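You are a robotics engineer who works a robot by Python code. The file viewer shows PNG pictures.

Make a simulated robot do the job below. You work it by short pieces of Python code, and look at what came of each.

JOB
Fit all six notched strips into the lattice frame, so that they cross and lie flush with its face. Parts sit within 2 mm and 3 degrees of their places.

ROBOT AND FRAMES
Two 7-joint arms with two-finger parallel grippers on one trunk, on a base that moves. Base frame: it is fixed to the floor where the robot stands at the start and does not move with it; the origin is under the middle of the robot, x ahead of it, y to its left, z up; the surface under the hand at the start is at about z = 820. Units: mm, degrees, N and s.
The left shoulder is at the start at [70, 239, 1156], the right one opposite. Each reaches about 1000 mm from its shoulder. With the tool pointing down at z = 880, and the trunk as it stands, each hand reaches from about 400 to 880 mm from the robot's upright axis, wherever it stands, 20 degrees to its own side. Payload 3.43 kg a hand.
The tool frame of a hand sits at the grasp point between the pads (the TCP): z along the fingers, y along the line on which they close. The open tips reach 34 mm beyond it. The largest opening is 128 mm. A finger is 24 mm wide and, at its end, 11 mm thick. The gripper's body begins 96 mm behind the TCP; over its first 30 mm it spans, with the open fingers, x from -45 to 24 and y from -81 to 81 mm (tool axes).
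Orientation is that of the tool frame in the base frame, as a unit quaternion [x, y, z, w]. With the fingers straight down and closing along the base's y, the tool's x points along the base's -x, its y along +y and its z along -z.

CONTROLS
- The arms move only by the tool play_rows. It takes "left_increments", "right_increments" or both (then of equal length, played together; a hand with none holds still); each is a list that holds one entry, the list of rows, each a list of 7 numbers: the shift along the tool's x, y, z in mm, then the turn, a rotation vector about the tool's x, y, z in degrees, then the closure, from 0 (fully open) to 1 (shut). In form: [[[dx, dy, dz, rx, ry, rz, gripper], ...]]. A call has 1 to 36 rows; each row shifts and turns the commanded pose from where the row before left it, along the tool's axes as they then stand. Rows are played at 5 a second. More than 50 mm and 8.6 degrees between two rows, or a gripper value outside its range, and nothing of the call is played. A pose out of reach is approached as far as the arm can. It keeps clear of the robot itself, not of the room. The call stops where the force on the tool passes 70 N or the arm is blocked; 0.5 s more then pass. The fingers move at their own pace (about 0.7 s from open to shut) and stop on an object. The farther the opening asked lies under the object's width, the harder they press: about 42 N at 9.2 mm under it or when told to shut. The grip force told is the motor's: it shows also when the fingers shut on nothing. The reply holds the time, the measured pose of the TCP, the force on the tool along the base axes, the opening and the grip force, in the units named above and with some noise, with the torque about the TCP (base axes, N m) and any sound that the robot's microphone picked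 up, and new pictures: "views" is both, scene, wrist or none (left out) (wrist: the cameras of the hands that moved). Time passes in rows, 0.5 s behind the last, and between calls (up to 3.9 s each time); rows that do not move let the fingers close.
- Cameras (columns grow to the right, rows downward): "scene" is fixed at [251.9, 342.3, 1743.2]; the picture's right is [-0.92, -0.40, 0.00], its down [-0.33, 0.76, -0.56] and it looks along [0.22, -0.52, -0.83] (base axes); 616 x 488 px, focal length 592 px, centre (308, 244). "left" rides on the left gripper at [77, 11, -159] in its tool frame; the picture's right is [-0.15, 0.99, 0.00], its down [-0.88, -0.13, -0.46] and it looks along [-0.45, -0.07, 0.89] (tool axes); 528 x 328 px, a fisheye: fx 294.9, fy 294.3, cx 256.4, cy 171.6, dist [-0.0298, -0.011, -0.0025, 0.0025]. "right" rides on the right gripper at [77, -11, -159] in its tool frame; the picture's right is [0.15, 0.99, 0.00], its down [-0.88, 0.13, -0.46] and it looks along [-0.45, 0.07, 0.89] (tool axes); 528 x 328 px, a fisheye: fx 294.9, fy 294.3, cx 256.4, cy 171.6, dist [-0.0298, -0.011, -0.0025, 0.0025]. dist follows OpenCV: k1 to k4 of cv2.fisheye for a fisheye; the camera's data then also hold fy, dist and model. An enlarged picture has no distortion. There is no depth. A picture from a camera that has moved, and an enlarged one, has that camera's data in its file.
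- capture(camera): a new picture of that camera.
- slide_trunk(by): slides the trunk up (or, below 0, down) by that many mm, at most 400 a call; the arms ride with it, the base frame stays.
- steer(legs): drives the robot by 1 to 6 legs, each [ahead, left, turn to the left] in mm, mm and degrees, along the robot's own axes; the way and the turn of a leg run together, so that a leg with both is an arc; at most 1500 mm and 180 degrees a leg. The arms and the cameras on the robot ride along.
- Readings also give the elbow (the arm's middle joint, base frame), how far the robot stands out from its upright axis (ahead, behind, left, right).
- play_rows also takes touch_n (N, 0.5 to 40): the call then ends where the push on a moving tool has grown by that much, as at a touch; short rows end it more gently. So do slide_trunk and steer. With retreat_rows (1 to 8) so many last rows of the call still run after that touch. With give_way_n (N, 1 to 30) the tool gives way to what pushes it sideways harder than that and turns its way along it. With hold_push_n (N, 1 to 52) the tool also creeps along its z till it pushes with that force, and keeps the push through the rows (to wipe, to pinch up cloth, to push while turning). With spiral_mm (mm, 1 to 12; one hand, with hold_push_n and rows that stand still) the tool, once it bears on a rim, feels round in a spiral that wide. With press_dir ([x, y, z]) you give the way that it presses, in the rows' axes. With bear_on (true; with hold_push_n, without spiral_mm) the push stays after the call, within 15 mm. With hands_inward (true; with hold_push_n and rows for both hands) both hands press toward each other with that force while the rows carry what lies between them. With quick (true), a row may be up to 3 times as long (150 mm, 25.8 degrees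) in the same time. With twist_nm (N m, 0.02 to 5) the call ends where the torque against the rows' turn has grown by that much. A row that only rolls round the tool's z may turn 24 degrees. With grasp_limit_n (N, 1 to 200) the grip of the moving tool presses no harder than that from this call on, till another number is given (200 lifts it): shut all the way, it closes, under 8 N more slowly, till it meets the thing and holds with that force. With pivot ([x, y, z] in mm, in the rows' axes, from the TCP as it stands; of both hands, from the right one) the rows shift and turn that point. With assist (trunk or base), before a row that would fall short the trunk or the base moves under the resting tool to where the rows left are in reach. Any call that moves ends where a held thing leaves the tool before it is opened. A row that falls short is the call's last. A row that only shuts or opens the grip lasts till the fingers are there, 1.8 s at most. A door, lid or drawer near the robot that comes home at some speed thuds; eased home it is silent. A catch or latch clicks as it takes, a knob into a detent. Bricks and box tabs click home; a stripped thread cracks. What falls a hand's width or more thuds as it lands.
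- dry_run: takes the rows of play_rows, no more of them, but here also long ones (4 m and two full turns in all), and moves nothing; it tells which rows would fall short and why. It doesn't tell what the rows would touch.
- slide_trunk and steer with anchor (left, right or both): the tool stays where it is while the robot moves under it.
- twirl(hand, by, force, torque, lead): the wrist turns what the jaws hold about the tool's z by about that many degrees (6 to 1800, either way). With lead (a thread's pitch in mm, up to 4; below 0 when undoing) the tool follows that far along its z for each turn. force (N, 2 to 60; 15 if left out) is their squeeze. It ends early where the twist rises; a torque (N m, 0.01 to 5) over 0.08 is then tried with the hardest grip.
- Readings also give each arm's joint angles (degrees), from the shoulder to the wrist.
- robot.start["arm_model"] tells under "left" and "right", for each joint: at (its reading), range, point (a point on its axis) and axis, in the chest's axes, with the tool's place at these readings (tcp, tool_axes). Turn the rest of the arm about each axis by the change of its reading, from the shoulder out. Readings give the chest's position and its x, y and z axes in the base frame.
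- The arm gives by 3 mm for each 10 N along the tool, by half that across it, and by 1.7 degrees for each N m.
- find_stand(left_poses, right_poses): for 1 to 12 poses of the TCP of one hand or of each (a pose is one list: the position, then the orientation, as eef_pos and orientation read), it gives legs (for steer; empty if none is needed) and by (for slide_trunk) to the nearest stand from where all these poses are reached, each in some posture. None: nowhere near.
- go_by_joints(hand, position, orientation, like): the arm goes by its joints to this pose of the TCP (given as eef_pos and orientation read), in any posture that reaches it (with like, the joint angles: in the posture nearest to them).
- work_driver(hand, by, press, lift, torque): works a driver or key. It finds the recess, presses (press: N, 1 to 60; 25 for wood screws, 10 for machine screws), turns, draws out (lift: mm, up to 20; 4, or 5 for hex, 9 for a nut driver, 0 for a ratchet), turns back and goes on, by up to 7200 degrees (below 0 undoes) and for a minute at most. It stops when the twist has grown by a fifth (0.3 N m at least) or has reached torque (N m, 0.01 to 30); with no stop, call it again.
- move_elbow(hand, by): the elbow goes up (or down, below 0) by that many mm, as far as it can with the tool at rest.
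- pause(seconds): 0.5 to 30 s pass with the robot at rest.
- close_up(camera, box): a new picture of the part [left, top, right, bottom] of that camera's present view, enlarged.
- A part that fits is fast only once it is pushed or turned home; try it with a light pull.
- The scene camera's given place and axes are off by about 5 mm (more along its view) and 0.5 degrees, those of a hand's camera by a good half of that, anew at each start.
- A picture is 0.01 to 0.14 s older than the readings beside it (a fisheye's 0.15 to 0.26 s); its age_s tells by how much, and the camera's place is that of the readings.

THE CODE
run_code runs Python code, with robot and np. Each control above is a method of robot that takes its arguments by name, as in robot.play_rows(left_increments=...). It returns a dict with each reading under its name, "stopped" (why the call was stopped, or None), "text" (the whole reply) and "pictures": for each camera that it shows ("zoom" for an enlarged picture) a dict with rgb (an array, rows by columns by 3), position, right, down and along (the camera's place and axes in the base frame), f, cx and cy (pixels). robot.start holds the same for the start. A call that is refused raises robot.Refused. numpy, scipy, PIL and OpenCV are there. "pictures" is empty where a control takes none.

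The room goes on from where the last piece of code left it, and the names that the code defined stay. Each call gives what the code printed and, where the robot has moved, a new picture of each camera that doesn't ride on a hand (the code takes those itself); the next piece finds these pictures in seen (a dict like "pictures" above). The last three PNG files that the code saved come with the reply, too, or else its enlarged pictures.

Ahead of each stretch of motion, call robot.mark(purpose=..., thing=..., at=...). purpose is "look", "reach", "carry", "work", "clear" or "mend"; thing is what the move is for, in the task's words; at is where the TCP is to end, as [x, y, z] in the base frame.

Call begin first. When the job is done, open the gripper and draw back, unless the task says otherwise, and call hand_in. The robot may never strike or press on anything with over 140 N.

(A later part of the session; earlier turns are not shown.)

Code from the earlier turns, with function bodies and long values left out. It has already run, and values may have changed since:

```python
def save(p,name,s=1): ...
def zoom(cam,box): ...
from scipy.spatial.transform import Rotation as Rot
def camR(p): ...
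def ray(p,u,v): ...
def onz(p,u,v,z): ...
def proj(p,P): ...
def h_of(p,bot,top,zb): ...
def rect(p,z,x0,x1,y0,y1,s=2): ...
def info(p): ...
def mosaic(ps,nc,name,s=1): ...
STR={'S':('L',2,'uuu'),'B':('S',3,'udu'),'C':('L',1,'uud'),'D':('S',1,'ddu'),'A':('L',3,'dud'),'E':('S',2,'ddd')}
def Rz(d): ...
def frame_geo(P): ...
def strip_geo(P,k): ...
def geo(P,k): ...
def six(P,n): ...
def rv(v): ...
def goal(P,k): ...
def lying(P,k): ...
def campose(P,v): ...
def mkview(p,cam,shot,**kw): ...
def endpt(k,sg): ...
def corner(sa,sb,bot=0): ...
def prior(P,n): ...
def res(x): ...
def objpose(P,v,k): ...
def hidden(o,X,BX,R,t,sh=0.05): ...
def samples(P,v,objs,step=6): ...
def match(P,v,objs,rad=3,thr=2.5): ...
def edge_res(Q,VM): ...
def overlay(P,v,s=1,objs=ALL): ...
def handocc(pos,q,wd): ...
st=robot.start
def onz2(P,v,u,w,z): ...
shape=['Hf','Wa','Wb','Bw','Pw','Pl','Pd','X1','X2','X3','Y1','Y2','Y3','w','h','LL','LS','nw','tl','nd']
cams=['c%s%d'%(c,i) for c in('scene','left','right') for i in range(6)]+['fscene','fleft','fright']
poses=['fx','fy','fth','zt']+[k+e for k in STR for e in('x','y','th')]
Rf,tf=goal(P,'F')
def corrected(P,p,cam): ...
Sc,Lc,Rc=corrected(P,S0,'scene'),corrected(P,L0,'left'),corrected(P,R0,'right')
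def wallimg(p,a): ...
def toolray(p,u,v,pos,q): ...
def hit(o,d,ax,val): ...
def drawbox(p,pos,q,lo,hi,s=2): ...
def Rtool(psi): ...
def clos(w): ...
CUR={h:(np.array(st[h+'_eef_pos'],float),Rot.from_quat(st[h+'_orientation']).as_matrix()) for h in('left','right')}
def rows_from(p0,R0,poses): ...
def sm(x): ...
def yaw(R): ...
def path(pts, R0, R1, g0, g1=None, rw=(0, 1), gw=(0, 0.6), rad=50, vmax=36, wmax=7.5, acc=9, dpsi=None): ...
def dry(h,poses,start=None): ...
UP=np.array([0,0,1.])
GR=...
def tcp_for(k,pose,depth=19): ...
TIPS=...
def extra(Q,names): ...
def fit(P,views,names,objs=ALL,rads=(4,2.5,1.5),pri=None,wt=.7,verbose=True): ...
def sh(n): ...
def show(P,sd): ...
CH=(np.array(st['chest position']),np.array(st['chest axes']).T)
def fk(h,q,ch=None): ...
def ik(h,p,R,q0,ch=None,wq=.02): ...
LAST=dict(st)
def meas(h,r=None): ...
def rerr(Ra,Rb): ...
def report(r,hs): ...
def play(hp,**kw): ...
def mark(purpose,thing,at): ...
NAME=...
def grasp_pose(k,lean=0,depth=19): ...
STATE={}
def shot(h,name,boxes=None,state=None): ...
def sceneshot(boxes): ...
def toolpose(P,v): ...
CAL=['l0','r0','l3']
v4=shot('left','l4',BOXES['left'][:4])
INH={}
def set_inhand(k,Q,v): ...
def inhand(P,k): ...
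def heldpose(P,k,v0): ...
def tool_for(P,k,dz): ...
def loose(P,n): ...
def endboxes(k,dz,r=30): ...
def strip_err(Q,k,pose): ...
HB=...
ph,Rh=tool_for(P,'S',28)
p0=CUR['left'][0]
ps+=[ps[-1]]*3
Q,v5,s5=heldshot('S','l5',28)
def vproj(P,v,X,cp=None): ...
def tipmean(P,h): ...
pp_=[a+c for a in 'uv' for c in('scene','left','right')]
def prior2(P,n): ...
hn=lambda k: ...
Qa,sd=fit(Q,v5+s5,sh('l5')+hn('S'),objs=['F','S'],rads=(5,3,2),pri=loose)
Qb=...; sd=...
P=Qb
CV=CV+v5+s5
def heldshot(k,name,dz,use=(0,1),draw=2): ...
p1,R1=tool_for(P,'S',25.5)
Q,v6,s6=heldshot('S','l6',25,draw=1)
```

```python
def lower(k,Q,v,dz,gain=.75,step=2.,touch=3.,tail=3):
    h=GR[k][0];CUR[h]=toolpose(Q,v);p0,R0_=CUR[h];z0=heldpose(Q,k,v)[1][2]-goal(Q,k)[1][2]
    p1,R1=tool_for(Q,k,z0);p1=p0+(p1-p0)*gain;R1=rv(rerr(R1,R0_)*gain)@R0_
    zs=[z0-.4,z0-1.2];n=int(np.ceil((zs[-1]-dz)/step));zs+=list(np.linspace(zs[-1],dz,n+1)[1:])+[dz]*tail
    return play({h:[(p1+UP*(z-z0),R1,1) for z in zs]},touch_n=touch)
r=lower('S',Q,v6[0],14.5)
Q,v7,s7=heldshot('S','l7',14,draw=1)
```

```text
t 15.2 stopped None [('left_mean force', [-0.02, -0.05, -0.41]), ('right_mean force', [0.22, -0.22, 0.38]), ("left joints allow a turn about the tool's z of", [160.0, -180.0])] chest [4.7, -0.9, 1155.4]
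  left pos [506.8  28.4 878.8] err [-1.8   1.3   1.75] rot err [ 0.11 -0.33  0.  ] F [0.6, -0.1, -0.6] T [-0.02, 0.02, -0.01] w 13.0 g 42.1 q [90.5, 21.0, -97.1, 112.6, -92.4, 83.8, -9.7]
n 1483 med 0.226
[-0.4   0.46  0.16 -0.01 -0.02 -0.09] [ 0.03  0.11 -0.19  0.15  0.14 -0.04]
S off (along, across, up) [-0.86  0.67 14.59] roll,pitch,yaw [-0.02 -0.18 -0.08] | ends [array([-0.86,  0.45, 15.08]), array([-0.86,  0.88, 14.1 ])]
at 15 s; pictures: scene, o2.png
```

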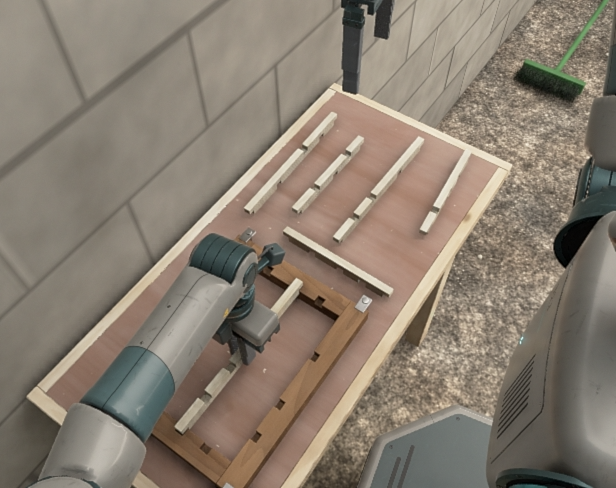

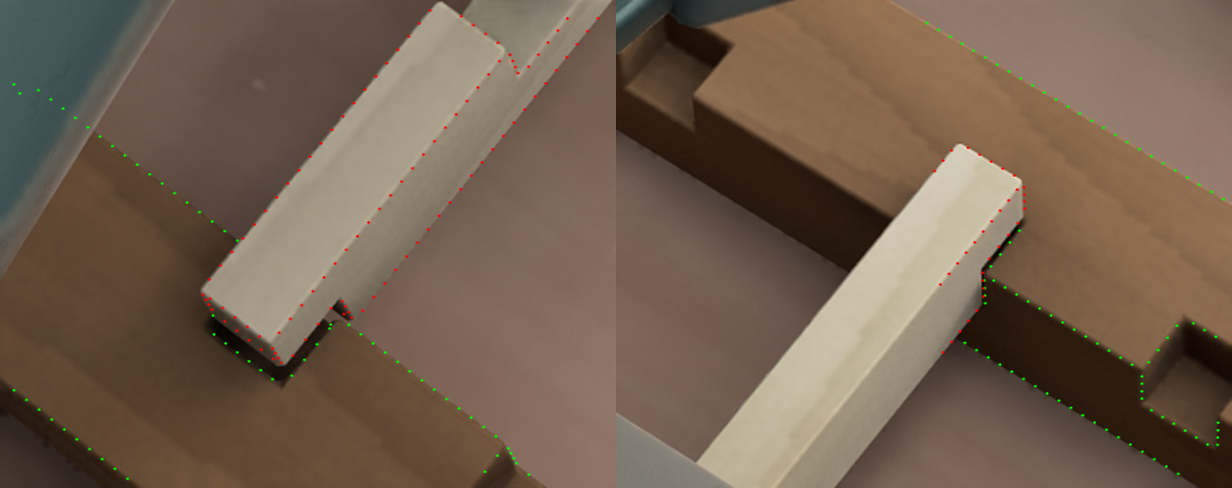

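```python
r=lower('S',Q,v7[0],-1,gain=.9)
print(r['text'] if r['stopped'] else '')
Q,v8,s8=heldshot('S','l8',2,draw=1)
```

```text
t 18.1 stopped stopped in row 12 (left hand): the force on the tool changed by as much as was asked; the commanded pose now lies on the row's line, as far along as the tool got [('left_mean force', [-0.43, 0.45, 1.67]), ('right_mean force', [-0.18, 0.58, -0.16]), ("left joints allow a turn about the tool's z of", [160.0, -180.0]), ('stopped in row 12 (left hand)', "the force on the tool changed by as much as was asked; the commanded pose now lies on the row's line, as far along as the tool got")] chest [4.2, -1.1, 1154.6]
  left pos [509.4  28.9 864.4] err [0.89 1.56 2.88] rot err [-0.19 -0.29  0.01] F [-1.1, -0.5, -0.4] T [0.01, -0.03, 0.01] w 13.0 g 42.3 q [90.1, 21.1, -98.6, 112.5, -93.6, 82.1, -9.7]
time_s: 18.1
left_eef_pos: [509.4, 28.9, 864.4]
left_orientation: [-0.633, 0.774, 0.0, 0.001]
left_ft_force: [-1.1, -0.5, -0.4]
left_mean force: [-0.43, 0.45, 1.67]
left_wrist_torque: [0.01, -0.03, 0.01]
left_width: 13.0
left_grip_force: 42.3
left_joint angles: [90.1, 21.1, -98.6, 112.5, -93.6, 82.1, -9.7]
left_elbow: [478.3, 366.4, 1150.8]
right_eef_pos: [469.1, -379.2, 1170.2]
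right_orientation: [0.0, 1.0, 0.002, -0.001]
right_ft_force: [0.5, 0.6, 0.3]
right_mean force: [-0.18, 0.58, -0.16]
right_wrist_torque: [-0.01, 0.0, -0.03]
right_width: 128.0
right_grip_force: 0.0
right_joint angles: [-13.7, 133.2, 25.4, 111.7, 131.3, -80.5, 33.3]
right_elbow: [171.6, -542.8, 1443.2]
left joints allow a turn about the tool's z of: [160.0, -180.0]
trunk travel left (down, up): [-634.0, 306.0]
robot x, y, heading: [-1.0, -0.2, -0.2]
stands out: [577.0, 299.0, 429.0, 632.0]
chest position: [4.2, -1.1, 1154.6]
chest axes: [[1.0, 0.0, -0.0036], [0.0, 1.0, 0.0011], [0.0036, -0.0011, 1.0]]
stopped in row 12 (left hand): the force on the tool changed by as much as was asked; the commanded pose now lies on the row's line, as far along as the tool got
n 1439 med 0.197
[-0.17  0.42  0.3  -0.05 -0.16 -0.04] [ 0.01  0.03 -0.26  0.15  0.08  0.04]
S off (along, across, up) [-0.14  0.1  -0.04] roll,pitch,yaw [-0.2  0.1  0. ] | ends [array([-0.14,  0.11, -0.33]), array([-0.14,  0.09,  0.24])]
at 18 s; pictures: scene, o2.png
```

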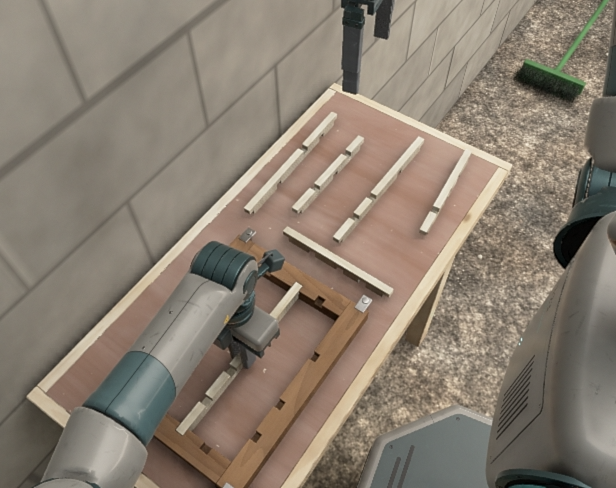

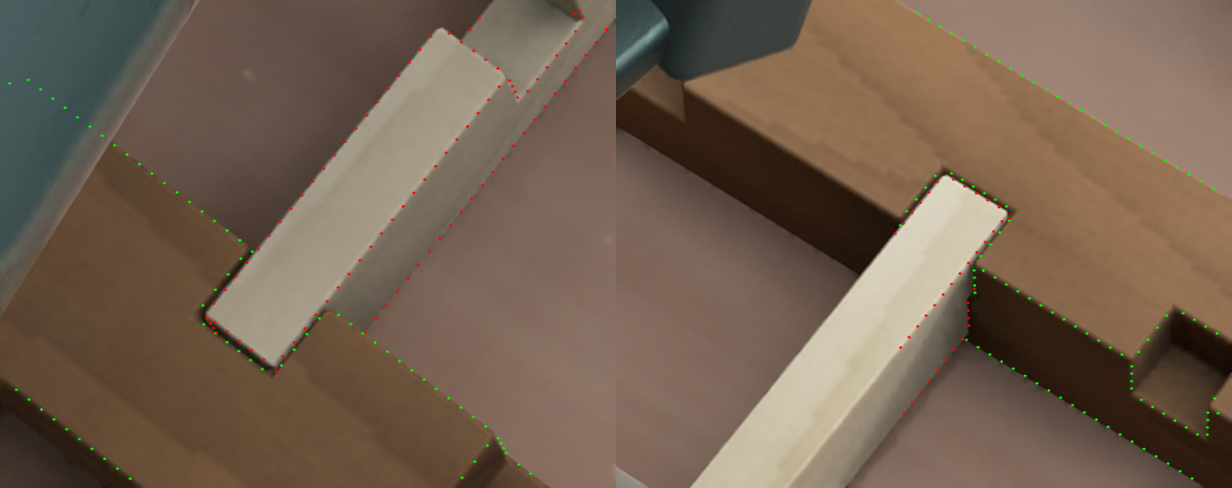

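```python
CUR['left']=toolpose(Q,v8[0]);p0,R0_=CUR['left'];park=np.array([470,400,960.])
ps=[(p0,R0_,clos(26))]*2+path([p0,p0+UP*75,park],R0_,R0_,clos(26),rad=40)
print(dry('left',ps))
mark('clear',NAME['S'],park)
r=play({'left':ps});STATE['S']='placed'
q0=np.array(LAST['right_joint angles'])
for dzt in(100,150):
    ch=(CH[0]+UP*dzt,CH[1]);print('trunk',dzt)
    p,R=grasp_pose('B',0,17);p=p+UP*110
    for seed in([50,60,-55,110,77,-90,-30],[70,65,-75,110,80,-85,-30],[90,65,-100,110,85,-75,-30],[110,60,-125,110,90,-60,-30]):
        q1,e=ik('right',p,R,np.array(seed,float),ch);T_=[fk('right',q0+(q1-q0)*t,ch) for t in np.linspace(0,1,21)]
        X=np.array([t[0] for t in T_]);d=(X[-1]-X[0])/np.linalg.norm(X[-1]-X[0]);dev=np.linalg.norm(np.cross(X-X[0],d),axis=1)
        A_=lambda X:((X-tf)@Rf)[...,0]
        print(q1.round(),round(e,2),'dev',dev.max().round(),'max a tcp',A_(X).max().round(),'joints',A_(np.array([t[2] for t in T_])).max().round(),'minz',X[:,2].min().round(),'tilt',max(np.degrees(np.arccos(-t[1][2,2])) for t in T_).round())
    for k in 'BCDAE':
        for pose in(lying,goal):
            p,R=tcp_for(k,pose(P,k));q1,e=ik('right',p+UP*45,R,np.array([75,50,-85,110,85,-80,30.]),ch);print('   ',k,pose.__name__,q1.round(),round(e,1),fk('right',q1,ch)[2][3].round())
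```

```text
every row is in reach
t 23.1 stopped None [("left joints allow a turn about the tool's z of", [120.0, -220.0])] chest [3.9, -0.2, 1153.3]
  left pos [470.7 399.8 961.5] err [ 0.7 -0.2  1.5] rot err [ 0.03 -0.12  0.08] F [-0.4, -0.4, 0.0] T [-0.01, 0.0, -0.03] w 26.1 g 0.1 q [100.1, 72.6, -94.4, 123.0, -84.9, 92.6, -51.0]
trunk 100
code27:15: RuntimeWarning: invalid value encountered in arccos
  print(q1.round(),round(e,2),'dev',dev.max().round(),'max a tcp',A_(X).max().round(),'joints',A_(np.array([t[2] for t in T_])).max().round(),'minz',X[:,2].min().round(),'tilt',max(np.degrees(np.arccos(-t[1][2,2])) for t in T_).round())
[  58.   60.  -55.  113.   78. -101.  -30.] 0.0 dev 194.0 max a tcp 91.0 joints 91.0 minz 967.0 tilt nan
[ 72.  63. -76. 113.  82. -92. -29.] 0.0 dev 197.0 max a tcp 91.0 joints 91.0 minz 967.0 tilt nan
[  92.   64. -101.  113.   87.  -81.  -28.] 0.0 dev 198.0 max a tcp 91.0 joints 91.0 minz 965.0 tilt nan
[ 111.   59. -128.  113.   93.  -68.  -28.] 0.0 dev 191.0 max a tcp 91.0 joints 91.0 minz 957.0 tilt nan
    B lying [ 76.  63. -90. 111.  79. -80. -28.] 0.0 [ 289. -604. 1200.]
    B goal [ 73.  22. -87. 108.  74. -92.  97.] 0.0 [ 463. -370. 1140.]
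    C lying [ 72.  76. -91. 128.  75. -78. -23.] 0.0 [ 199. -646. 1214.]
    C goal [ 79.  15. -93.  95.  79. -85.   3.] 0.0 [ 486. -315. 1176.]
    D lying [ 69.  95. -97. 140.  70. -71. 145.] 0.0 [  64. -668. 1255.]
    D goal [ 75.   1. -88.  85.  75. -90.  95.] 0.0 [ 486. -216. 1148.]
    A lying [ 72.  55. -81.  94.  79. -84. 139.] 0.0 [ 327. -573. 1175.]
    A goal [ 78.  13. -95. 112.  76. -88.  21.] 0.0 [ 485. -304. 1163.]
    E lying [ 69.  48. -86. 128.  72. -90.  93.] 0.0 [ 364. -533. 1146.]
    E goal [ 74.   9. -87.  95.  75. -91.  97.] 0.0 [ 483. -277. 1143.]
trunk 150
[ 53.  60. -57. 111.  73. -96. -32.] 0.0 dev 199.0 max a tcp 91.0 joints 91.0 minz 967.0 tilt nan
[ 68.  63. -78. 111.  78. -87. -29.] 0.0 dev 202.0 max a tcp 91.0 joints 91.0 minz 967.0 tilt nan
[  87.   63. -103.  111.   83.  -76.  -27.] 0.0 dev 202.0 max a tcp 91.0 joints 91.0 minz 967.0 tilt nan
[ 106.   58. -129.  111.   89.  -63.  -26.] 0.0 dev 194.0 max a tcp 91.0 joints 91.0 minz 961.0 tilt nan
    B lying [ 72.  61. -94. 108.  76. -75. -28.] 0.0 [ 294. -598. 1233.]
    B goal [ 68.  22. -87. 105.  69. -90.  94.] 0.0 [ 451. -368. 1153.]
    C lying [ 69.  74. -95. 125.  70. -72. -23.] 0.0 [ 209. -641. 1248.]
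    C goal [ 76.  14. -96.  92.  76. -82.   2.] 0.0 [ 480. -311. 1198.]
    D lying [  63.   92. -100.  136.   62.  -65.  147.] 0.0 [  86. -668. 1292.]
    D goal [ 70.   1. -89.  82.  71. -88.  93.] 0.0 [ 475. -213. 1163.]
    A lying [ 67.  54. -81.  91.  76. -80. 138.] 0.0 [ 327. -566. 1200.]
    A goal [ 74.  13. -97. 109.  71. -85.  20.] 0.0 [ 477. -303. 1182.]
    E lying [ 63.  47. -86. 125.  66. -88.  91.] 0.0 [ 354. -529. 1164.]
    E goal [ 69.   9. -88.  93.  70. -89.  95.] 0.0 [ 472. -274. 1157.]
at 23 s; pictures: scene
```

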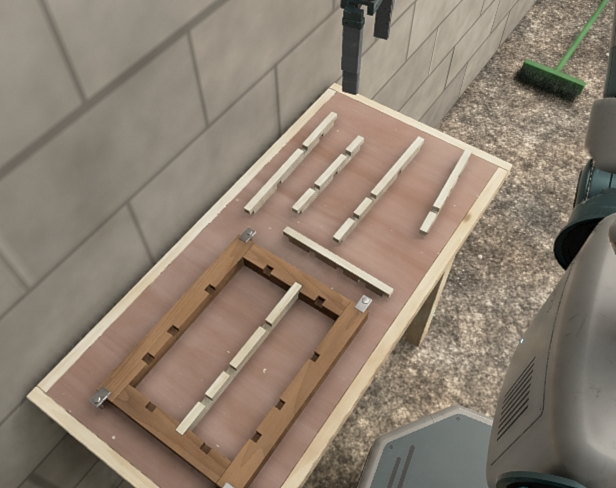

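```python
pg,Rg=grasp_pose('B',0,17);pa=pg+UP*100
mark('reach',NAME['B'],pg)
r=robot.slide_trunk(by=110)
for h in CUR: CUR[h]=(CUR[h][0]+UP*110,CUR[h][1])
report(r,['left','right'])
r=robot.go_by_joints(hand='right',position=list(map(float,pa)),orientation=list(map(float,Rot.from_matrix(Rg).as_quat())),like=[76,63,-84,112,81,-87,-29])
CUR['right']=(pa,Rg);report(r,['right'])
report(robot.pause(seconds=.5),['right'])
w1=shot('right','r1',HB['right'])
Q,sd=fit(P,w1,sh('r1'),rads=(10,5,2),pri=loose);show(Q,sd)
mosaic([overlay(Q,v) for v in w1],3,'o.png',.8)
```

```text
t 24.9 stopped None [] chest [3.2, 0.8, 1263.8]
  left pos [ 470.5  400.5 1069.9] err [ 0.5  0.5 -0.1] rot err [0.04 0.04 0.08] F [-0.2, -1.4, 0.6] T [0.02, -0.02, 0.02] w 26.1 g 0.0 q [99.9, 72.5, -94.5, 123.0, -85.0, 92.5, -50.9]
  right pos [ 469.9 -376.4 1279.9] err [ 1.2  2.8 -0.2] rot err [ 0.   -0.    0.11] F [0.2, 0.5, 0.9] T [0.02, 0.01, -0.01] w 128.0 g 0.1 q [-13.9, 133.3, 25.5, 111.6, 131.3, -80.4, 33.3]
t 30.3 stopped None [] chest [3.2, 0.8, 1264.3]
  right pos [ 531.  -376.6  956.7] err [ 0.46 -0.4  -0.37] rot err [-0.02 -0.16 -0.18] F [0.4, -0.6, 0.0] T [0.02, 0.0, 0.0] w 128.0 g 0.1 q [74.2, 63.8, -80.7, 113.3, 81.5, -87.9, -28.1]
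t 30.8 stopped None [('left_mean force', [0.27, 0.13, 0.14]), ('right_mean force', [0.24, 0.05, 0.04])] chest [3.3, 0.8, 1264.3]
  right pos [ 530.8 -376.6  956.6] err [ 0.26 -0.4  -0.47] rot err [-0.02 -0.16 -0.18] F [-0.6, -0.3, 0.3] T [-0.04, -0.03, 0.0] w 128.0 g 0.0 q [74.2, 63.8, -80.7, 113.3, 81.5, -87.9, -28.1]
n 2063 med 0.125
sr1_0=0.58(0.17) sr1_1=-1.01(0.19) sr1_2=1.83(0.09) sr1_3=-0.05(0.04) sr1_4=0.23(0.03) sr1_5=-0.09(0.02)
at 31 s; pictures: scene, o.png
```

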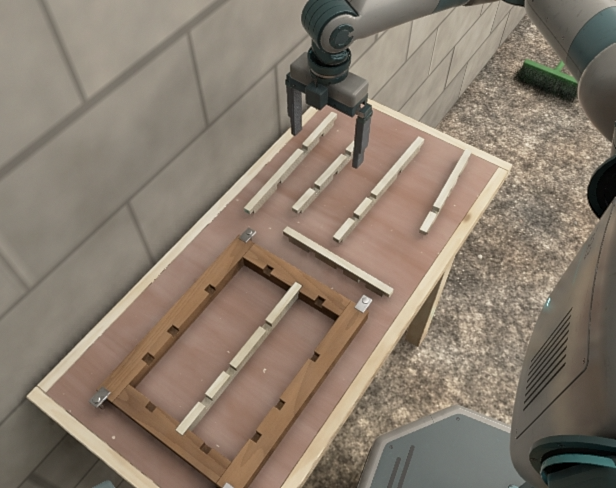

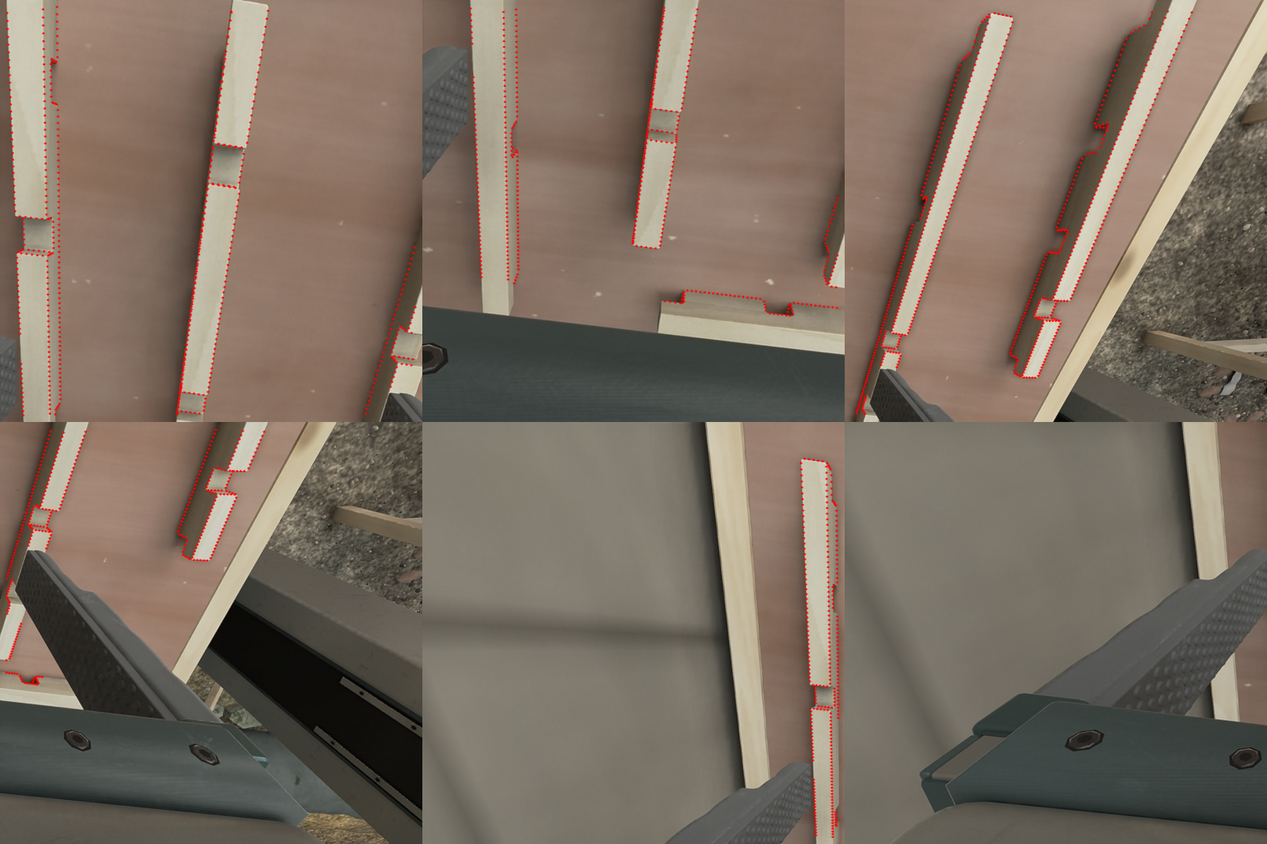

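```python
CV=CV+w1;CAL.append('r1');HN=hn('S')
def recal(Q):
    Qb,sd=fit(Q,CV,shape+cams+pp_+poses+['S0x','S0y','S0th']+sum([sh(n) for n in CAL],[])+HN,rads=(2,),pri=prior2)
    show(Qb,{n:sd[n] for n in sd if 'right' in n or n in poses or n.startswith('sr')});return Qb
P=recal(Q)
CUR['right']=toolpose(P,w1[0]);print(CUR['right'][0]-meas('right')[0])
def check_lying(k,name):
    h=GR[k][0];vs=shot(h,name,HB[h])
    Q,sd=fit(P,vs,sh(name),rads=(10,5,2),pri=loose);tp=toolpose(Q,vs[0]);print(six(Q,'s'+name+'_'),'vision-cmd',tp[0]-CUR[h][0],rerr(tp[1],CUR[h][1]))
    e=edge_res(Q,[(v,match(Q,v,[k],4)) for v in vs[:2]]);n=sum(len(samples(Q,v,[k]).get(k,{'i':[]})['i']) for v in vs[:2]);fr=(abs(e)<1.2).sum()/n;print('inliers',round(fr,2))
    mosaic([overlay(Q,v) for v in vs],3,'o.png',.8)
    return Q,vs,fr
def grip(k,name):
    h=GR[k][0];play({h:[(*CUR[h],1.)]*3});vs=shot(h,name,HB[h]);Q=dict(P)
    for e in('x','y','th'): Q[k+'g'+e]=P[k+e]
    for v in vs: v['state'][k]=lambda P,v:lying(P,k+'g')
    Q,sd=fit(Q,vs,sh(name)+[k+'g'+e for e in('x','y','th')],rads=(10,5,2),pri=prior2);show(Q,sd)
    pt,Rt=toolpose(Q,vs[0]);R,t=lying(Q,k+'g');INH[k]=(Rt.T@R,Rt.T@(t-pt));print('in hand',INH[k][1],rerr(INH[k][0],Rtool(GR[k][2]).T));CUR[h]=(pt,Rt)
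    mosaic([overlay(Q,v) for v in vs],3,'o.png',.8)
pg,Rg=grasp_pose('B',0,18)
ps=path([CUR['right'][0],pg+UP*40,pg],CUR['right'][1],Rg,.3,clos(36),gw=(0,.15),vmax=16,acc=5);ps+=[ps[-1]]
r=play({'right':ps})
Q,w2,fr=check_lying('B','r2')
if fr>.6 and not r['stopped']: grip('B','r3')
```

```text
n 20839 med 0.131
cright0=2.37(0.49) cright1=2.29(0.44) cright2=6.39(1.09) cright3=-0.17(0.10) cright4=0.17(0.10) cright5=-0.01(0.11) fright=-0.18(0.19) uright=0.10(0.08) vright=0.09(0.12) fx=520.38(0.42) fy=24.61(0.42) fth=-11.51(0.08) zt=816.99(0.57) Sx=691.33(0.46) Sy=28.38(0.48) Sth=79.21(0.09) Bx=527.63(0.53) By=-390.31(0.55) Bth=77.30(0.08) Cx=420.66(0.58) Cy=-397.00(0.58) Cth=77.13(0.08) Dx=299.67(0.71) Dy=-439.07(0.70) Dth=263.51(0.08) Ax=608.61(0.53) Ay=-393.65(0.56) Ath=-100.50(0.08) Ex=437.69(0.44) Ey=-202.97(0.42) Eth=-12.54(0.08) sr0_0=-0.11(0.49) sr0_1=-0.05(0.47) sr0_2=-0.42(0.50) sr0_3=-0.14(0.09) sr0_4=0.03(0.09) sr0_5=0.04(0.10) sr1_0=-0.07(0.48) sr1_1=-0.29(0.48) sr1_2=0.52(0.48) sr1_3=-0.06(0.09) sr1_4=0.14(0.09) sr1_5=-0.04(0.10)
[-0.61 -1.25 -0.15]
t 33.1 stopped None [("right joints allow a turn about the tool's z of", [200.0, -140.0])] chest [3.3, 0.9, 1264.3]
  right pos [ 531.7 -372.6  857.1] err [0.77 3.08 0.8 ] rot err [0.02 0.16 0.36] F [0.0, 0.1, 0.0] T [-0.03, 0.0, 0.02] w 35.4 g 0.1 q [65.0, 60.9, -83.7, 108.2, 73.6, -79.1, -29.4]
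n 1259 med 0.168
[-1.13  0.51 -1.2  -0.06  0.06 -0.13] vision-cmd [0.32 0.77 1.9 ] [-0.13  0.36  0.31]
inliers 0.64
t 34.1 stopped None [('left_mean force', [-0.18, 0.07, 0.01]), ('right_mean force', [0.08, -0.23, -0.18]), ("right joints allow a turn about the tool's z of", [200.0, -140.0])] chest [3.3, 0.9, 1264.3]
  right pos [ 531.8 -372.9  857. ] err [0.87 2.78 0.7 ] rot err [0.02 0.16 0.36] F [0.5, 0.3, -0.7] T [0.04, -0.03, 0.01] w 12.9 g 42.0 q [65.0, 60.9, -83.6, 108.1, 73.6, -79.1, -29.5]
n 1222 med 0.17
sr3_0=-0.93(0.11) sr3_1=-0.51(0.13) sr3_2=0.54(0.07) sr3_3=-0.05(0.04) sr3_4=0.09(0.02) sr3_5=-0.10(0.02) Bgx=527.56(0.06) Bgy=-390.50(0.11) Bgth=77.55(0.05)
in hand [15.59  0.2  15.95] [ 0.33 -0.2   0.07]
at 34 s; pictures: scene, o.png
```

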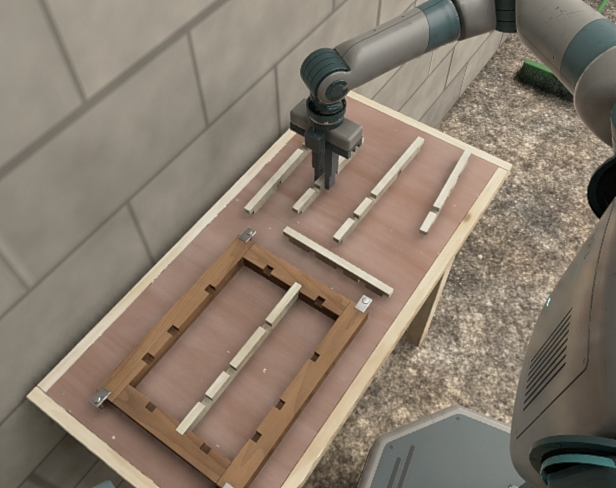

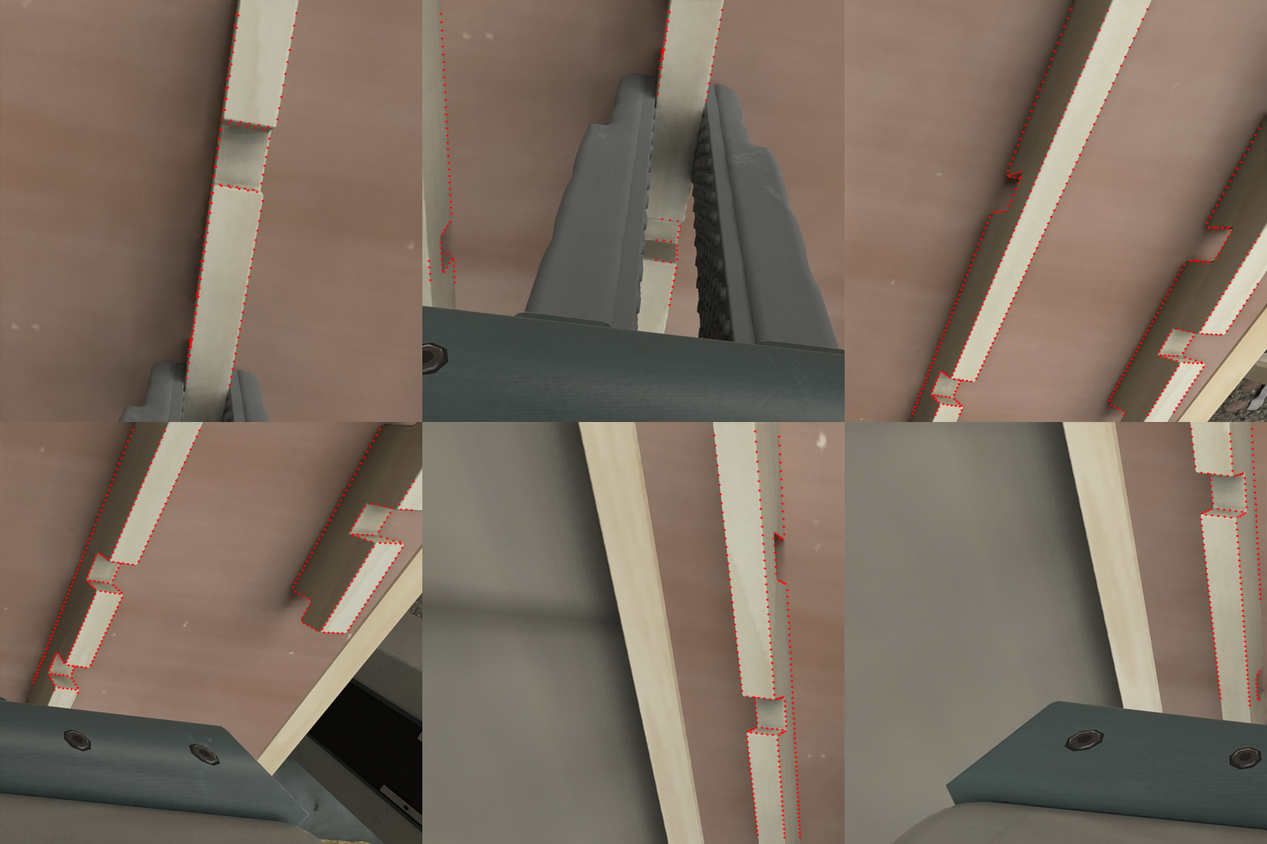

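```python
def placed(P,k):
    R,t=goal(P,k);d=six(P,'p'+k+'^');return R@rv(d[3:]),t+R@d[:3]
def objpose(P,v,k):
    s=v.get('state',{}).get(k,'lying')
    if k=='F': return goal(P,k)
    if s=='placed': return placed(P,k)
    if s=='lying': return lying(P,k)
    return s(P,v)
def loose(P,n):
    if n[0]=='s' and '_' in n: return P[n]/([5]*3+[2]*3)[int(n[-1])]
    if '~' in n: return P[n]/([.5,.5,.4,.3,.5,.5])[int(n[-1])]
    if '^' in n: return P[n]/([1,1,3,2,1,.5])[int(n[-1])]
    return prior(P,n)
def heldshot(k,name,dz,use=(0,1),draw=2):
    h=GR[k][0];vs=shot(h,name,HB[h]);f=lambda P,v:heldpose(P,k,vs[0]);sv=sceneshot(endboxes(k,dz))
    for v in vs+sv: v['state'][k]=f
    pl=[j for j in STATE if STATE[j]=='placed'];objs=['F',k]+pl
    Q,_=fit(P,vs,sh(name),objs=['F']+pl,rads=(10,5),pri=loose,verbose=False)
    Q,sd=fit(Q,vs+[sv[i] for i in use],sh(name)+hn(k)+['p%s^%d'%(j,i) for j in pl for i in(0,1,5)],objs=objs,rads=(6,3,2),pri=loose)
    print(six(Q,'s'+name+'_'),six(Q,'h'+k+'~'),{j:six(Q,'p'+j+'^')[[0,1,5]] for j in pl});strip_err(Q,k,f(Q,0))
    if draw>1: mosaic([overlay(Q,v) for v in vs],3,'o.png',.8)
    if draw: mosaic([overlay(Q,v) for v in sv],2,'o2.png')
    return Q,vs,sv
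def carry_path(k,dz=29,via=None,rw=(.12,.85),dpsi=None):
    h=GR[k][0];ph,Rh=tool_for(P,k,dz);p0=CUR[h][0]
    ps=path([p0,p0+UP*68]+(via or [])+[ph+UP*32,ph],CUR[h][1],Rh,1,rw=rw,rad=30,vmax=34,dpsi=dpsi);return ps+[ps[-1]]*3
ps=carry_path('B');t=dry('right',ps);print(len(ps),t)
if t.startswith('every'):
    mark('carry',NAME['B'],tool_for(P,'B',0)[0])
    r=play({'right':ps})
    Q,vv,ss=heldshot('B','r4',29)
```

```text
23 every row is in reach
t 39.2 stopped None [('left_mean force', [-0.01, 0.04, 0.22]), ('right_mean force', [0.12, -0.01, -0.61]), ("right joints allow a turn about the tool's z of", [80.0, -270.0])] chest [4.2, 2.1, 1264.1]
  right pos [522.3 -36.3 893.9] err [-1.31  1.57  3.01] rot err [ 0.06 -0.52 -0.04] F [0.2, 0.5, -0.6] T [0.02, -0.04, -0.02] w 12.9 g 42.0 q [65.8, 21.8, -80.2, 108.0, 68.2, -96.5, 94.3]
n 2370 med 0.258
[-0.7  -1.19  0.58 -0.06  0.11 -0.04] [ 0.04 -0.38  0.08  0.56 -0.07  0.  ] {'S': array([ 0.16, -0.3 ,  0.02])}
B off (along, across, up) [-1.56  1.11 30.83] roll,pitch,yaw [ 0.82 -0.31 -0.08] | ends [array([-1.56,  0.95, 31.46]), array([-1.56,  1.27, 30.2 ])]
at 39 s; pictures: scene, o.png, o2.png
```

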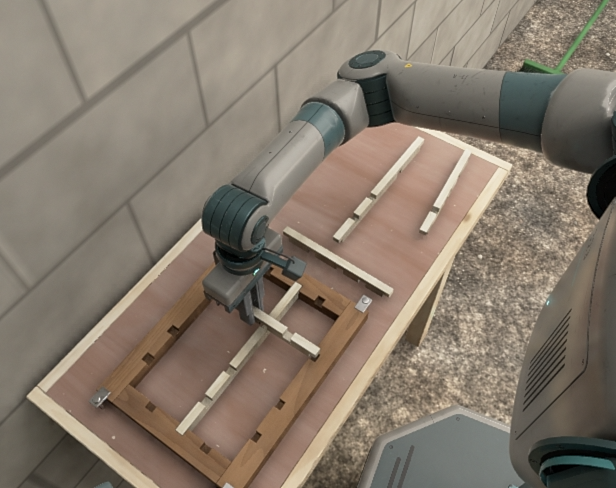

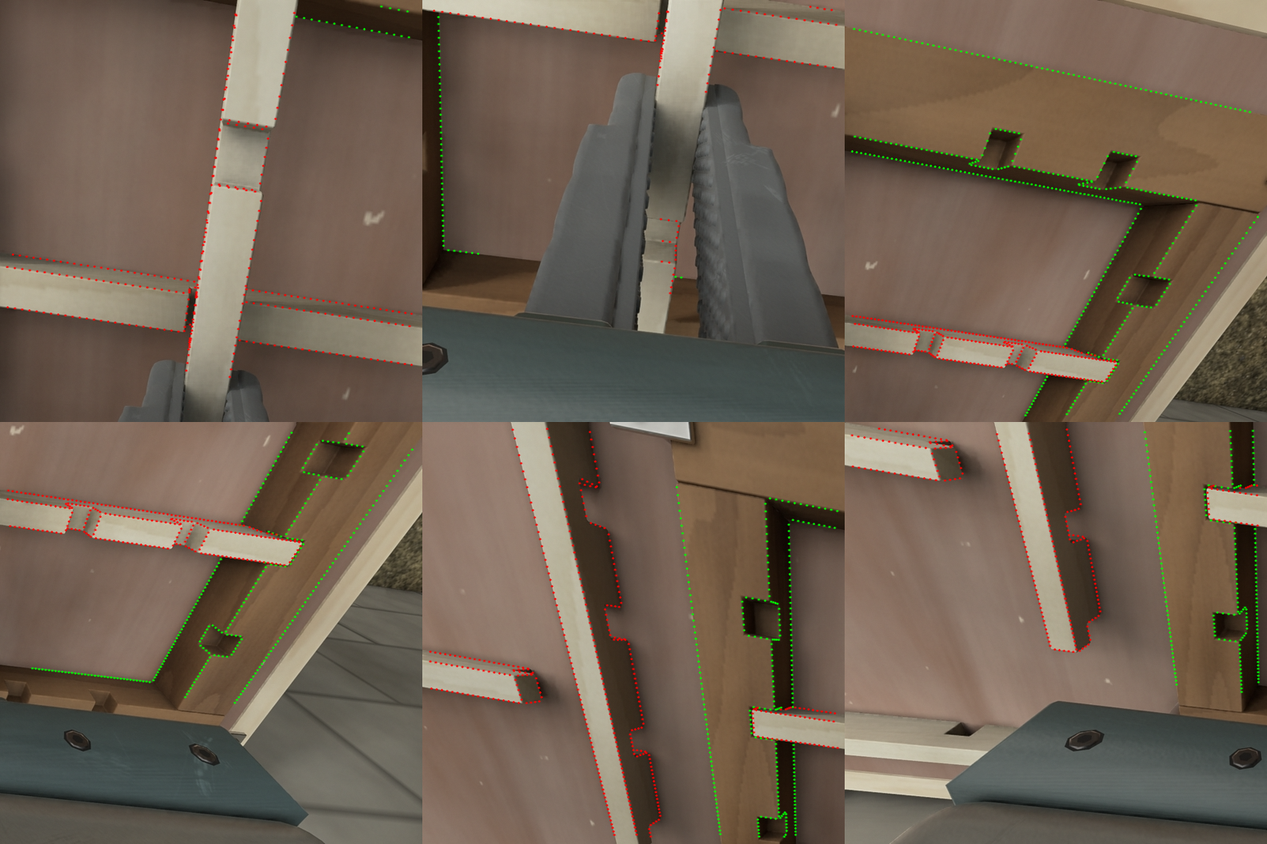

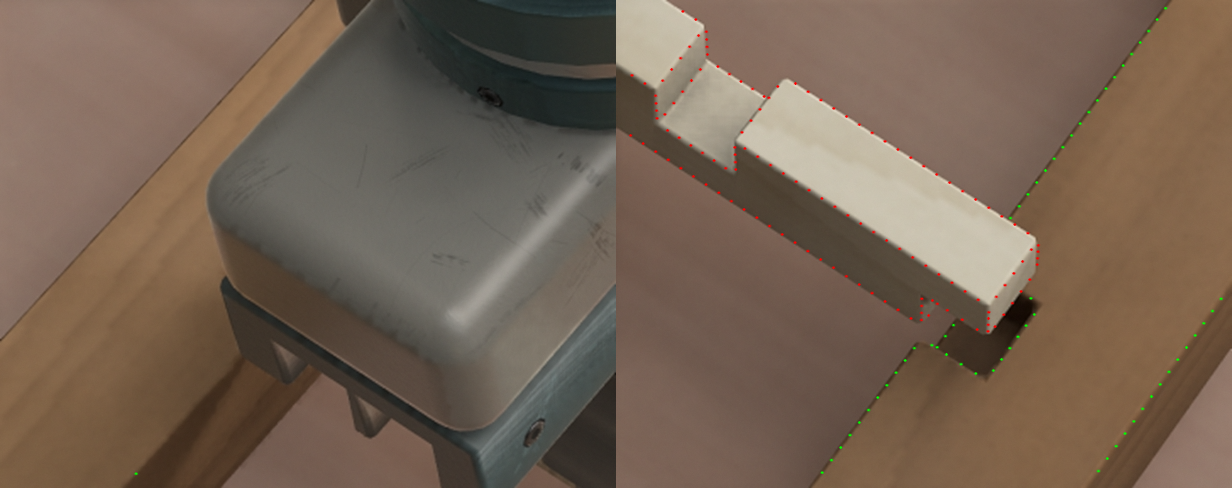

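```python
CV=CV+vv+ss[1:];CAL.append('r4');HN+=hn('B')
P=recal(Q);Q=P;strip_err(P,'B',heldpose(P,'B',vv[0]))
def err_of(Q,k,v):
    R,t=heldpose(Q,k,v);Rg,tg=goal(Q,k);return (t-tg)@Rg,np.degrees(Rot.from_matrix(Rg.T@R).as_rotvec())
def lower(k,Q,v,dz,gain=.85,step=2.,touch=3.,tail=3,bias=(0,0)):
    h=GR[k][0];CUR[h]=toolpose(Q,v);p0,R0_=CUR[h];z0=heldpose(Q,k,v)[1][2]-goal(Q,k)[1][2]
    p1,R1=tool_for(Q,k,z0);p1=p1+goal(Q,k)[0]@np.array([*bias,0]);p1=p0+(p1-p0)*gain;R1=rv(rerr(R1,R0_)*gain)@R0_
    zs=[z0-.5,z0-1.4];n=int(np.ceil((zs[-1]-dz)/step));zs+=list(np.linspace(zs[-1],dz,n+1)[1:])+[dz]*tail
    return play({h:[(p1+UP*(z-z0),R1,1) for z in zs]},touch_n=touch)
r=lower('B',Q,vv[0],26.5)
Q,vv,ss=heldshot('B','r5',26,use=(1,),draw=1)
e,a=err_of(Q,'B',vv[0])
if abs(e[:2]).max()<1.2 and not r['stopped']:
    r=lower('B',Q,vv[0],15,bias=(.15,.08))
    Q,vv,ss=heldshot('B','r6',15,use=(1,),draw=1)
```

```text
n 23703 med 0.142
cright0=2.73(0.38) cright1=2.14(0.35) cright2=7.08(0.57) cright3=-0.22(0.08) cright4=0.22(0.08) cright5=-0.03(0.10) fright=-0.40(0.15) uright=0.20(0.06) vright=0.01(0.11) fx=520.57(0.38) fy=24.77(0.37) fth=-11.55(0.07) zt=817.09(0.46) Sx=691.61(0.41) Sy=28.46(0.42) Sth=79.19(0.08) Bx=527.59(0.49) By=-390.33(0.49) Bth=77.26(0.08) Cx=420.54(0.54) Cy=-396.99(0.53) Cth=77.10(0.07) Dx=299.48(0.66) Dy=-439.01(0.64) Dth=263.48(0.08) Ax=608.62(0.50) Ay=-393.70(0.50) Ath=-100.54(0.08) Ex=437.71(0.40) Ey=-202.85(0.38) Eth=-12.57(0.08) sr0_0=0.09(0.45) sr0_1=0.10(0.43) sr0_2=-0.33(0.47) sr0_3=-0.13(0.08) sr0_4=0.01(0.07) sr0_5=0.03(0.08) sr1_0=-0.11(0.46) sr1_1=-0.05(0.44) sr1_2=0.22(0.35) sr1_3=-0.06(0.08) sr1_4=0.10(0.08) sr1_5=-0.04(0.08) sr4_0=-0.64(0.37) sr4_1=-0.79(0.37) sr4_2=0.29(0.38) sr4_3=-0.08(0.08) sr4_4=0.08(0.07) sr4_5=-0.05(0.08)
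B off (along, across, up) [-1.54  1.13 31.  ] roll,pitch,yaw [ 0.83 -0.32 -0.08] | ends [array([-1.54,  0.96, 31.65]), array([-1.54,  1.3 , 30.34])]
t 40.8 stopped None [('left_mean force', [0.03, 0.14, -0.32]), ('right_mean force', [-0.3, 0.04, -0.09]), ("right joints allow a turn about the tool's z of", [90.0, -270.0])] chest [4.2, 2.1, 1264.1]
  right pos [525.3 -36.2 889.3] err [1.62 0.76 0.72] rot err [-0.21 -0.36 -0.03] F [-0.4, 1.2, -0.6] T [0.01, 0.04, -0.01] w 12.9 g 41.5 q [65.7, 21.5, -80.5, 107.0, 68.2, -96.7, 93.8]
n 2346 med 0.246
[-0.94 -1.46 -1.2  -0.23  0.08  0.02] [ 0.06 -0.36 -0.09  0.48 -0.09 -0.04] {'S': array([ 0.14, -0.26,  0.03])}
B off (along, across, up) [ 0.77  0.49 27.16] roll,pitch,yaw [ 0.01 -0.16 -0.08] | ends [array([ 0.77,  0.33, 27.49]), array([ 0.77,  0.64, 26.82])]
t 43.2 stopped None [('left_mean force', [0.1, 0.02, 0.18]), ('right_mean force', [-0.26, -0.15, -0.16]), ("right joints allow a turn about the tool's z of", [90.0, -270.0])] chest [4.2, 2.1, 1264.4]
  right pos [525.1 -37.6 875.5] err [ 0.99 -0.53 -1.6 ] rot err [-0.15 -0.38 -0.03] F [-0.4, 0.2, -0.6] T [0.0, -0.01, -0.01] w 12.9 g 41.6 q [65.3, 21.6, -81.9, 106.2, 67.3, -95.0, 93.4]
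n 2243 med 0.279
[-0.57 -1.1  -0.89 -0.07  0.16 -0.02] [ 0.16 -0.31 -0.28  0.36 -0.28 -0.05] {'S': array([ 0.33, -0.3 ,  0.04])}
B off (along, across, up) [ 1.09 -0.3  13.51] roll,pitch,yaw [-0.14 -0.35 -0.09] | ends [array([ 1.09, -0.49, 14.23]), array([ 1.09, -0.11, 12.8 ])]
at 43 s; pictures: scene, o2.png
```

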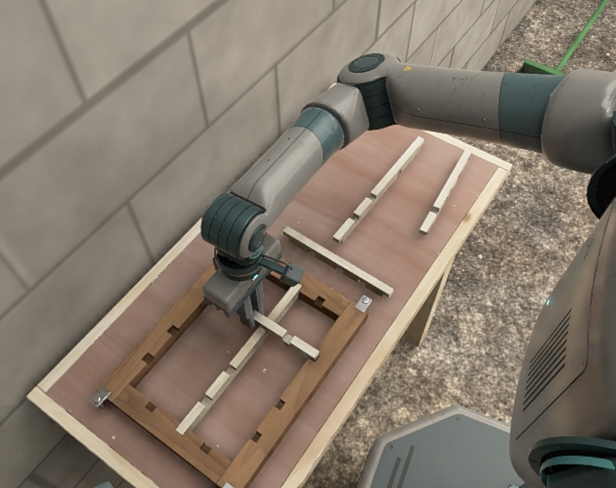

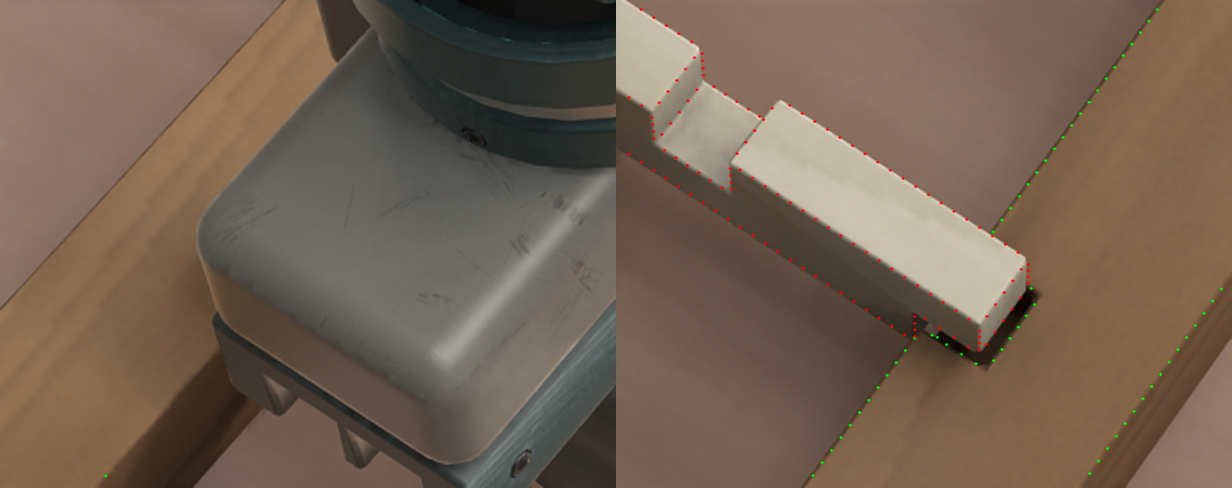

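```python
r=lower('B',Q,vv[0],-1.5,bias=(.15,.08),touch=4)
Q,vv,ss=heldshot('B','r7',2,use=(1,),draw=1)
```

```text
t 45.8 stopped None [('left_mean force', [0.32, 0.07, 0.15]), ('right_mean force', [-0.28, 0.34, 2.65]), ("right joints allow a turn about the tool's z of", [90.0, -270.0])] chest [3.7, 2.2, 1264.4]
  right pos [524.1 -37.  862.7] err [0.   0.27 1.9 ] rot err [-0.26 -0.4  -0.04] F [-0.1, 0.1, 3.3] T [-0.06, -0.26, 0.0] w 12.9 g 41.5 q [64.2, 21.5, -82.4, 105.3, 66.2, -94.0, 92.7]
n 2065 med 0.273
[ 0.71 -1.15 -0.87 -0.1   0.09 -0.01] [ 0.08 -0.26 -0.06  0.34 -0.11  0.02] {'S': array([ 0.2 , -0.03, -0.04])}
B off (along, across, up) [0.21 0.3  0.21] roll,pitch,yaw [-0.05  0.05  0.02] | ends [array([0.21, 0.34, 0.12]), array([0.21, 0.25, 0.31])]
at 46 s; pictures: scene, o2.png
```

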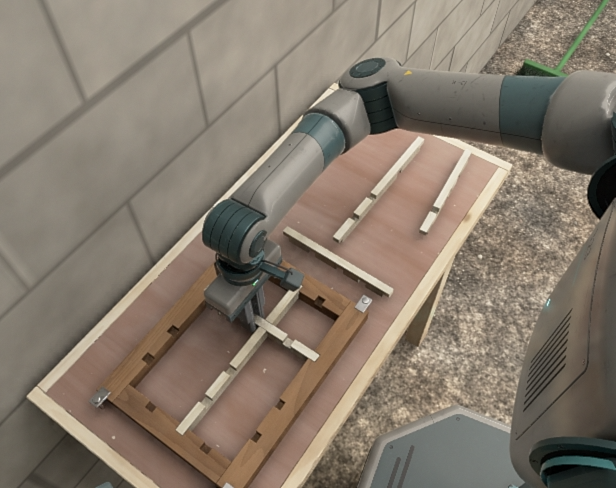

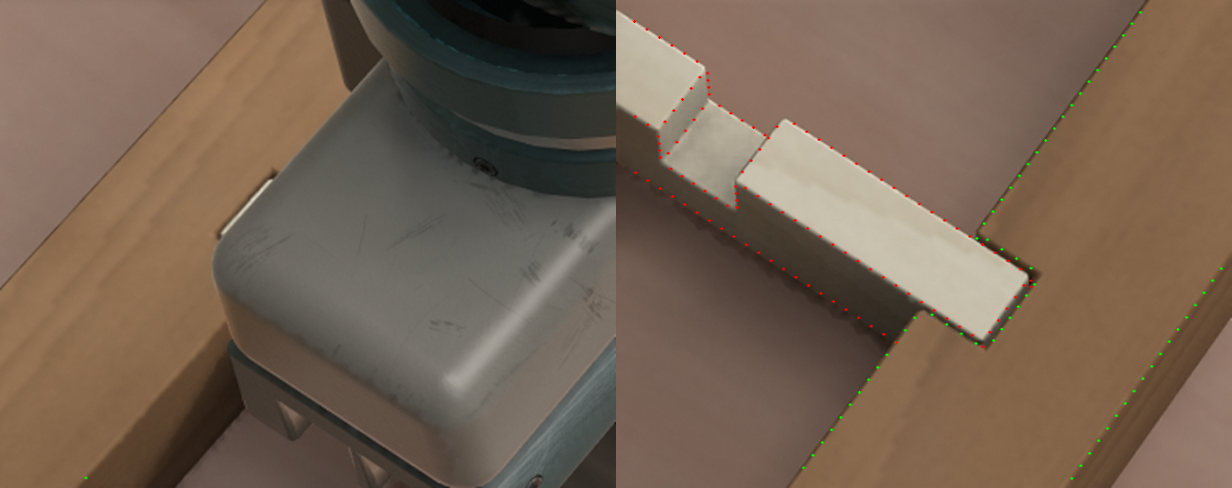

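```python
def release_and_go(k,Q,v,k2,dpsi=None,rw=(.12,.85),lean=0,via=None,op=36):
    h=GR[k][0];CUR[h]=toolpose(Q,v);p0,R0_=CUR[h];pg,Rg=grasp_pose(k2,lean,18);pa=pg-Rg[:,2]*38
    ps=path([p0,p0+UP*62]+(via or [])+[pg-Rg[:,2]*70,pa],R0_,Rg,clos(26),clos(op),rw=rw,gw=(.3,.4),rad=32,dpsi=dpsi)
    ps=ps+[ps[-1]]*2;t=dry(h,ps);print(len(ps),t)
    if not t.startswith('every'): return None
    mark('clear',NAME[k],p0);play({h:[(p0,R0_,clos(26))]});STATE[k]='placed'
    mark('reach',NAME[k2],pg);return play({h:ps})
def down_and_grip(k,Q,vs,name,lean=0,op=36):
    h=GR[k][0];CUR[h]=toolpose(Q,vs[0]);pg,Rg=grasp_pose(k,lean,18)
    ps=path([CUR[h][0],pg-Rg[:,2]*22,pg],CUR[h][1],Rg,clos(op),vmax=14,acc=6)
    ps+=[(pg,Rg,1.)]*3;play({h:ps})
    vs=shot(h,name,HB[h]);Q=dict(P)
    for e in('x','y','th'): Q[k+'g'+e]=P[k+e]
    for v in vs: v['state'][k]=lambda P,v:lying(P,k+'g')
    Q,sd=fit(Q,vs,sh(name)+[k+'g'+e for e in('x','y','th')],rads=(10,5,2),pri=prior2);show(Q,sd)
    pt,Rt=toolpose(Q,vs[0]);R,t=lying(Q,k+'g');INH[k]=(Rt.T@R,Rt.T@(t-pt));print('in hand',INH[k][1],rerr(INH[k][0],Rtool(GR[k][2]).T));CUR[h]=(pt,Rt)
    mosaic([overlay(Q,v) for v in vs],3,'o.png',.8)
r=release_and_go('B',Q,vv[0],'C')
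if r and not r['stopped']:
    Q,w,fr=check_lying('C','r8')
    if fr>.55: down_and_grip('C',Q,w,'r9')
```

```text
22 every row is in reach
t 46.5 stopped None [('left_mean force', [-0.13, -0.26, -0.42]), ('right_mean force', [-0.05, 0.12, 0.99]), ("right joints allow a turn about the tool's z of", [90.0, -270.0])] chest [4.1, 2.0, 1264.4]
  right pos [524.8 -37.5 861.8] err [ 0.7  -0.46 -0.47] rot err [-0.07  0.22 -0.01] F [0.3, 1.4, 0.1] T [0.03, 0.02, 0.01] w 26.1 g 0.0 q [64.1, 21.5, -82.3, 105.0, 66.6, -94.0, 92.5]
t 51.7 stopped None [('left_mean force', [-0.07, -0.17, 0.0]), ('right_mean force', [0.17, 0.04, -0.09]), ("right joints allow a turn about the tool's z of", [190.0, -150.0])] chest [2.6, -0.4, 1263.6]
  right pos [ 421.1 -402.1  894.8] err [ 1.45 -1.21  0.36] rot err [ 0.27  0.21 -0.01] F [-0.2, 0.2, 0.5] T [-0.02, 0.01, 0.03] w 36.3 g 0.0 q [66.2, 75.6, -86.6, 127.3, 73.4, -78.0, -23.9]
n 1239 med 0.181
[-1.89 -2.03 -0.3  -0.11 -0.08  0.07] vision-cmd [-0.17 -3.34 -0.65] [0.06 0.45 0.01]
inliers 0.74
t 53.9 stopped None [('left_mean force', [-0.16, 0.04, -0.16]), ('right_mean force', [-0.08, 0.06, 0.4]), ("right joints allow a turn about the tool's z of", [190.0, -150.0])] chest [2.7, -0.3, 1263.6]
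  right pos [ 420.3 -397.7  856.3] err [ 0.65  3.19 -0.14] rot err [-0.02 -0.16 -0.01] F [-0.1, -0.9, -0.1] T [0.0, 0.0, 0.01] w 13.2 g 42.1 q [62.4, 73.7, -88.1, 125.4, 68.6, -74.6, -22.5]
n 949 med 0.222
sr9_0=-1.15(0.27) sr9_1=-1.71(0.14) sr9_2=-0.41(0.09) sr9_3=-0.16(0.04) sr9_4=-0.14(0.05) sr9_5=0.02(0.02) Cgx=420.21(0.13) Cgy=-397.04(0.26) Cgth=77.07(0.06)
in hand [-2.23  0.23 16.52] [-0.05 -0.24  0.01]
at 54 s; pictures: scene, o.png
```

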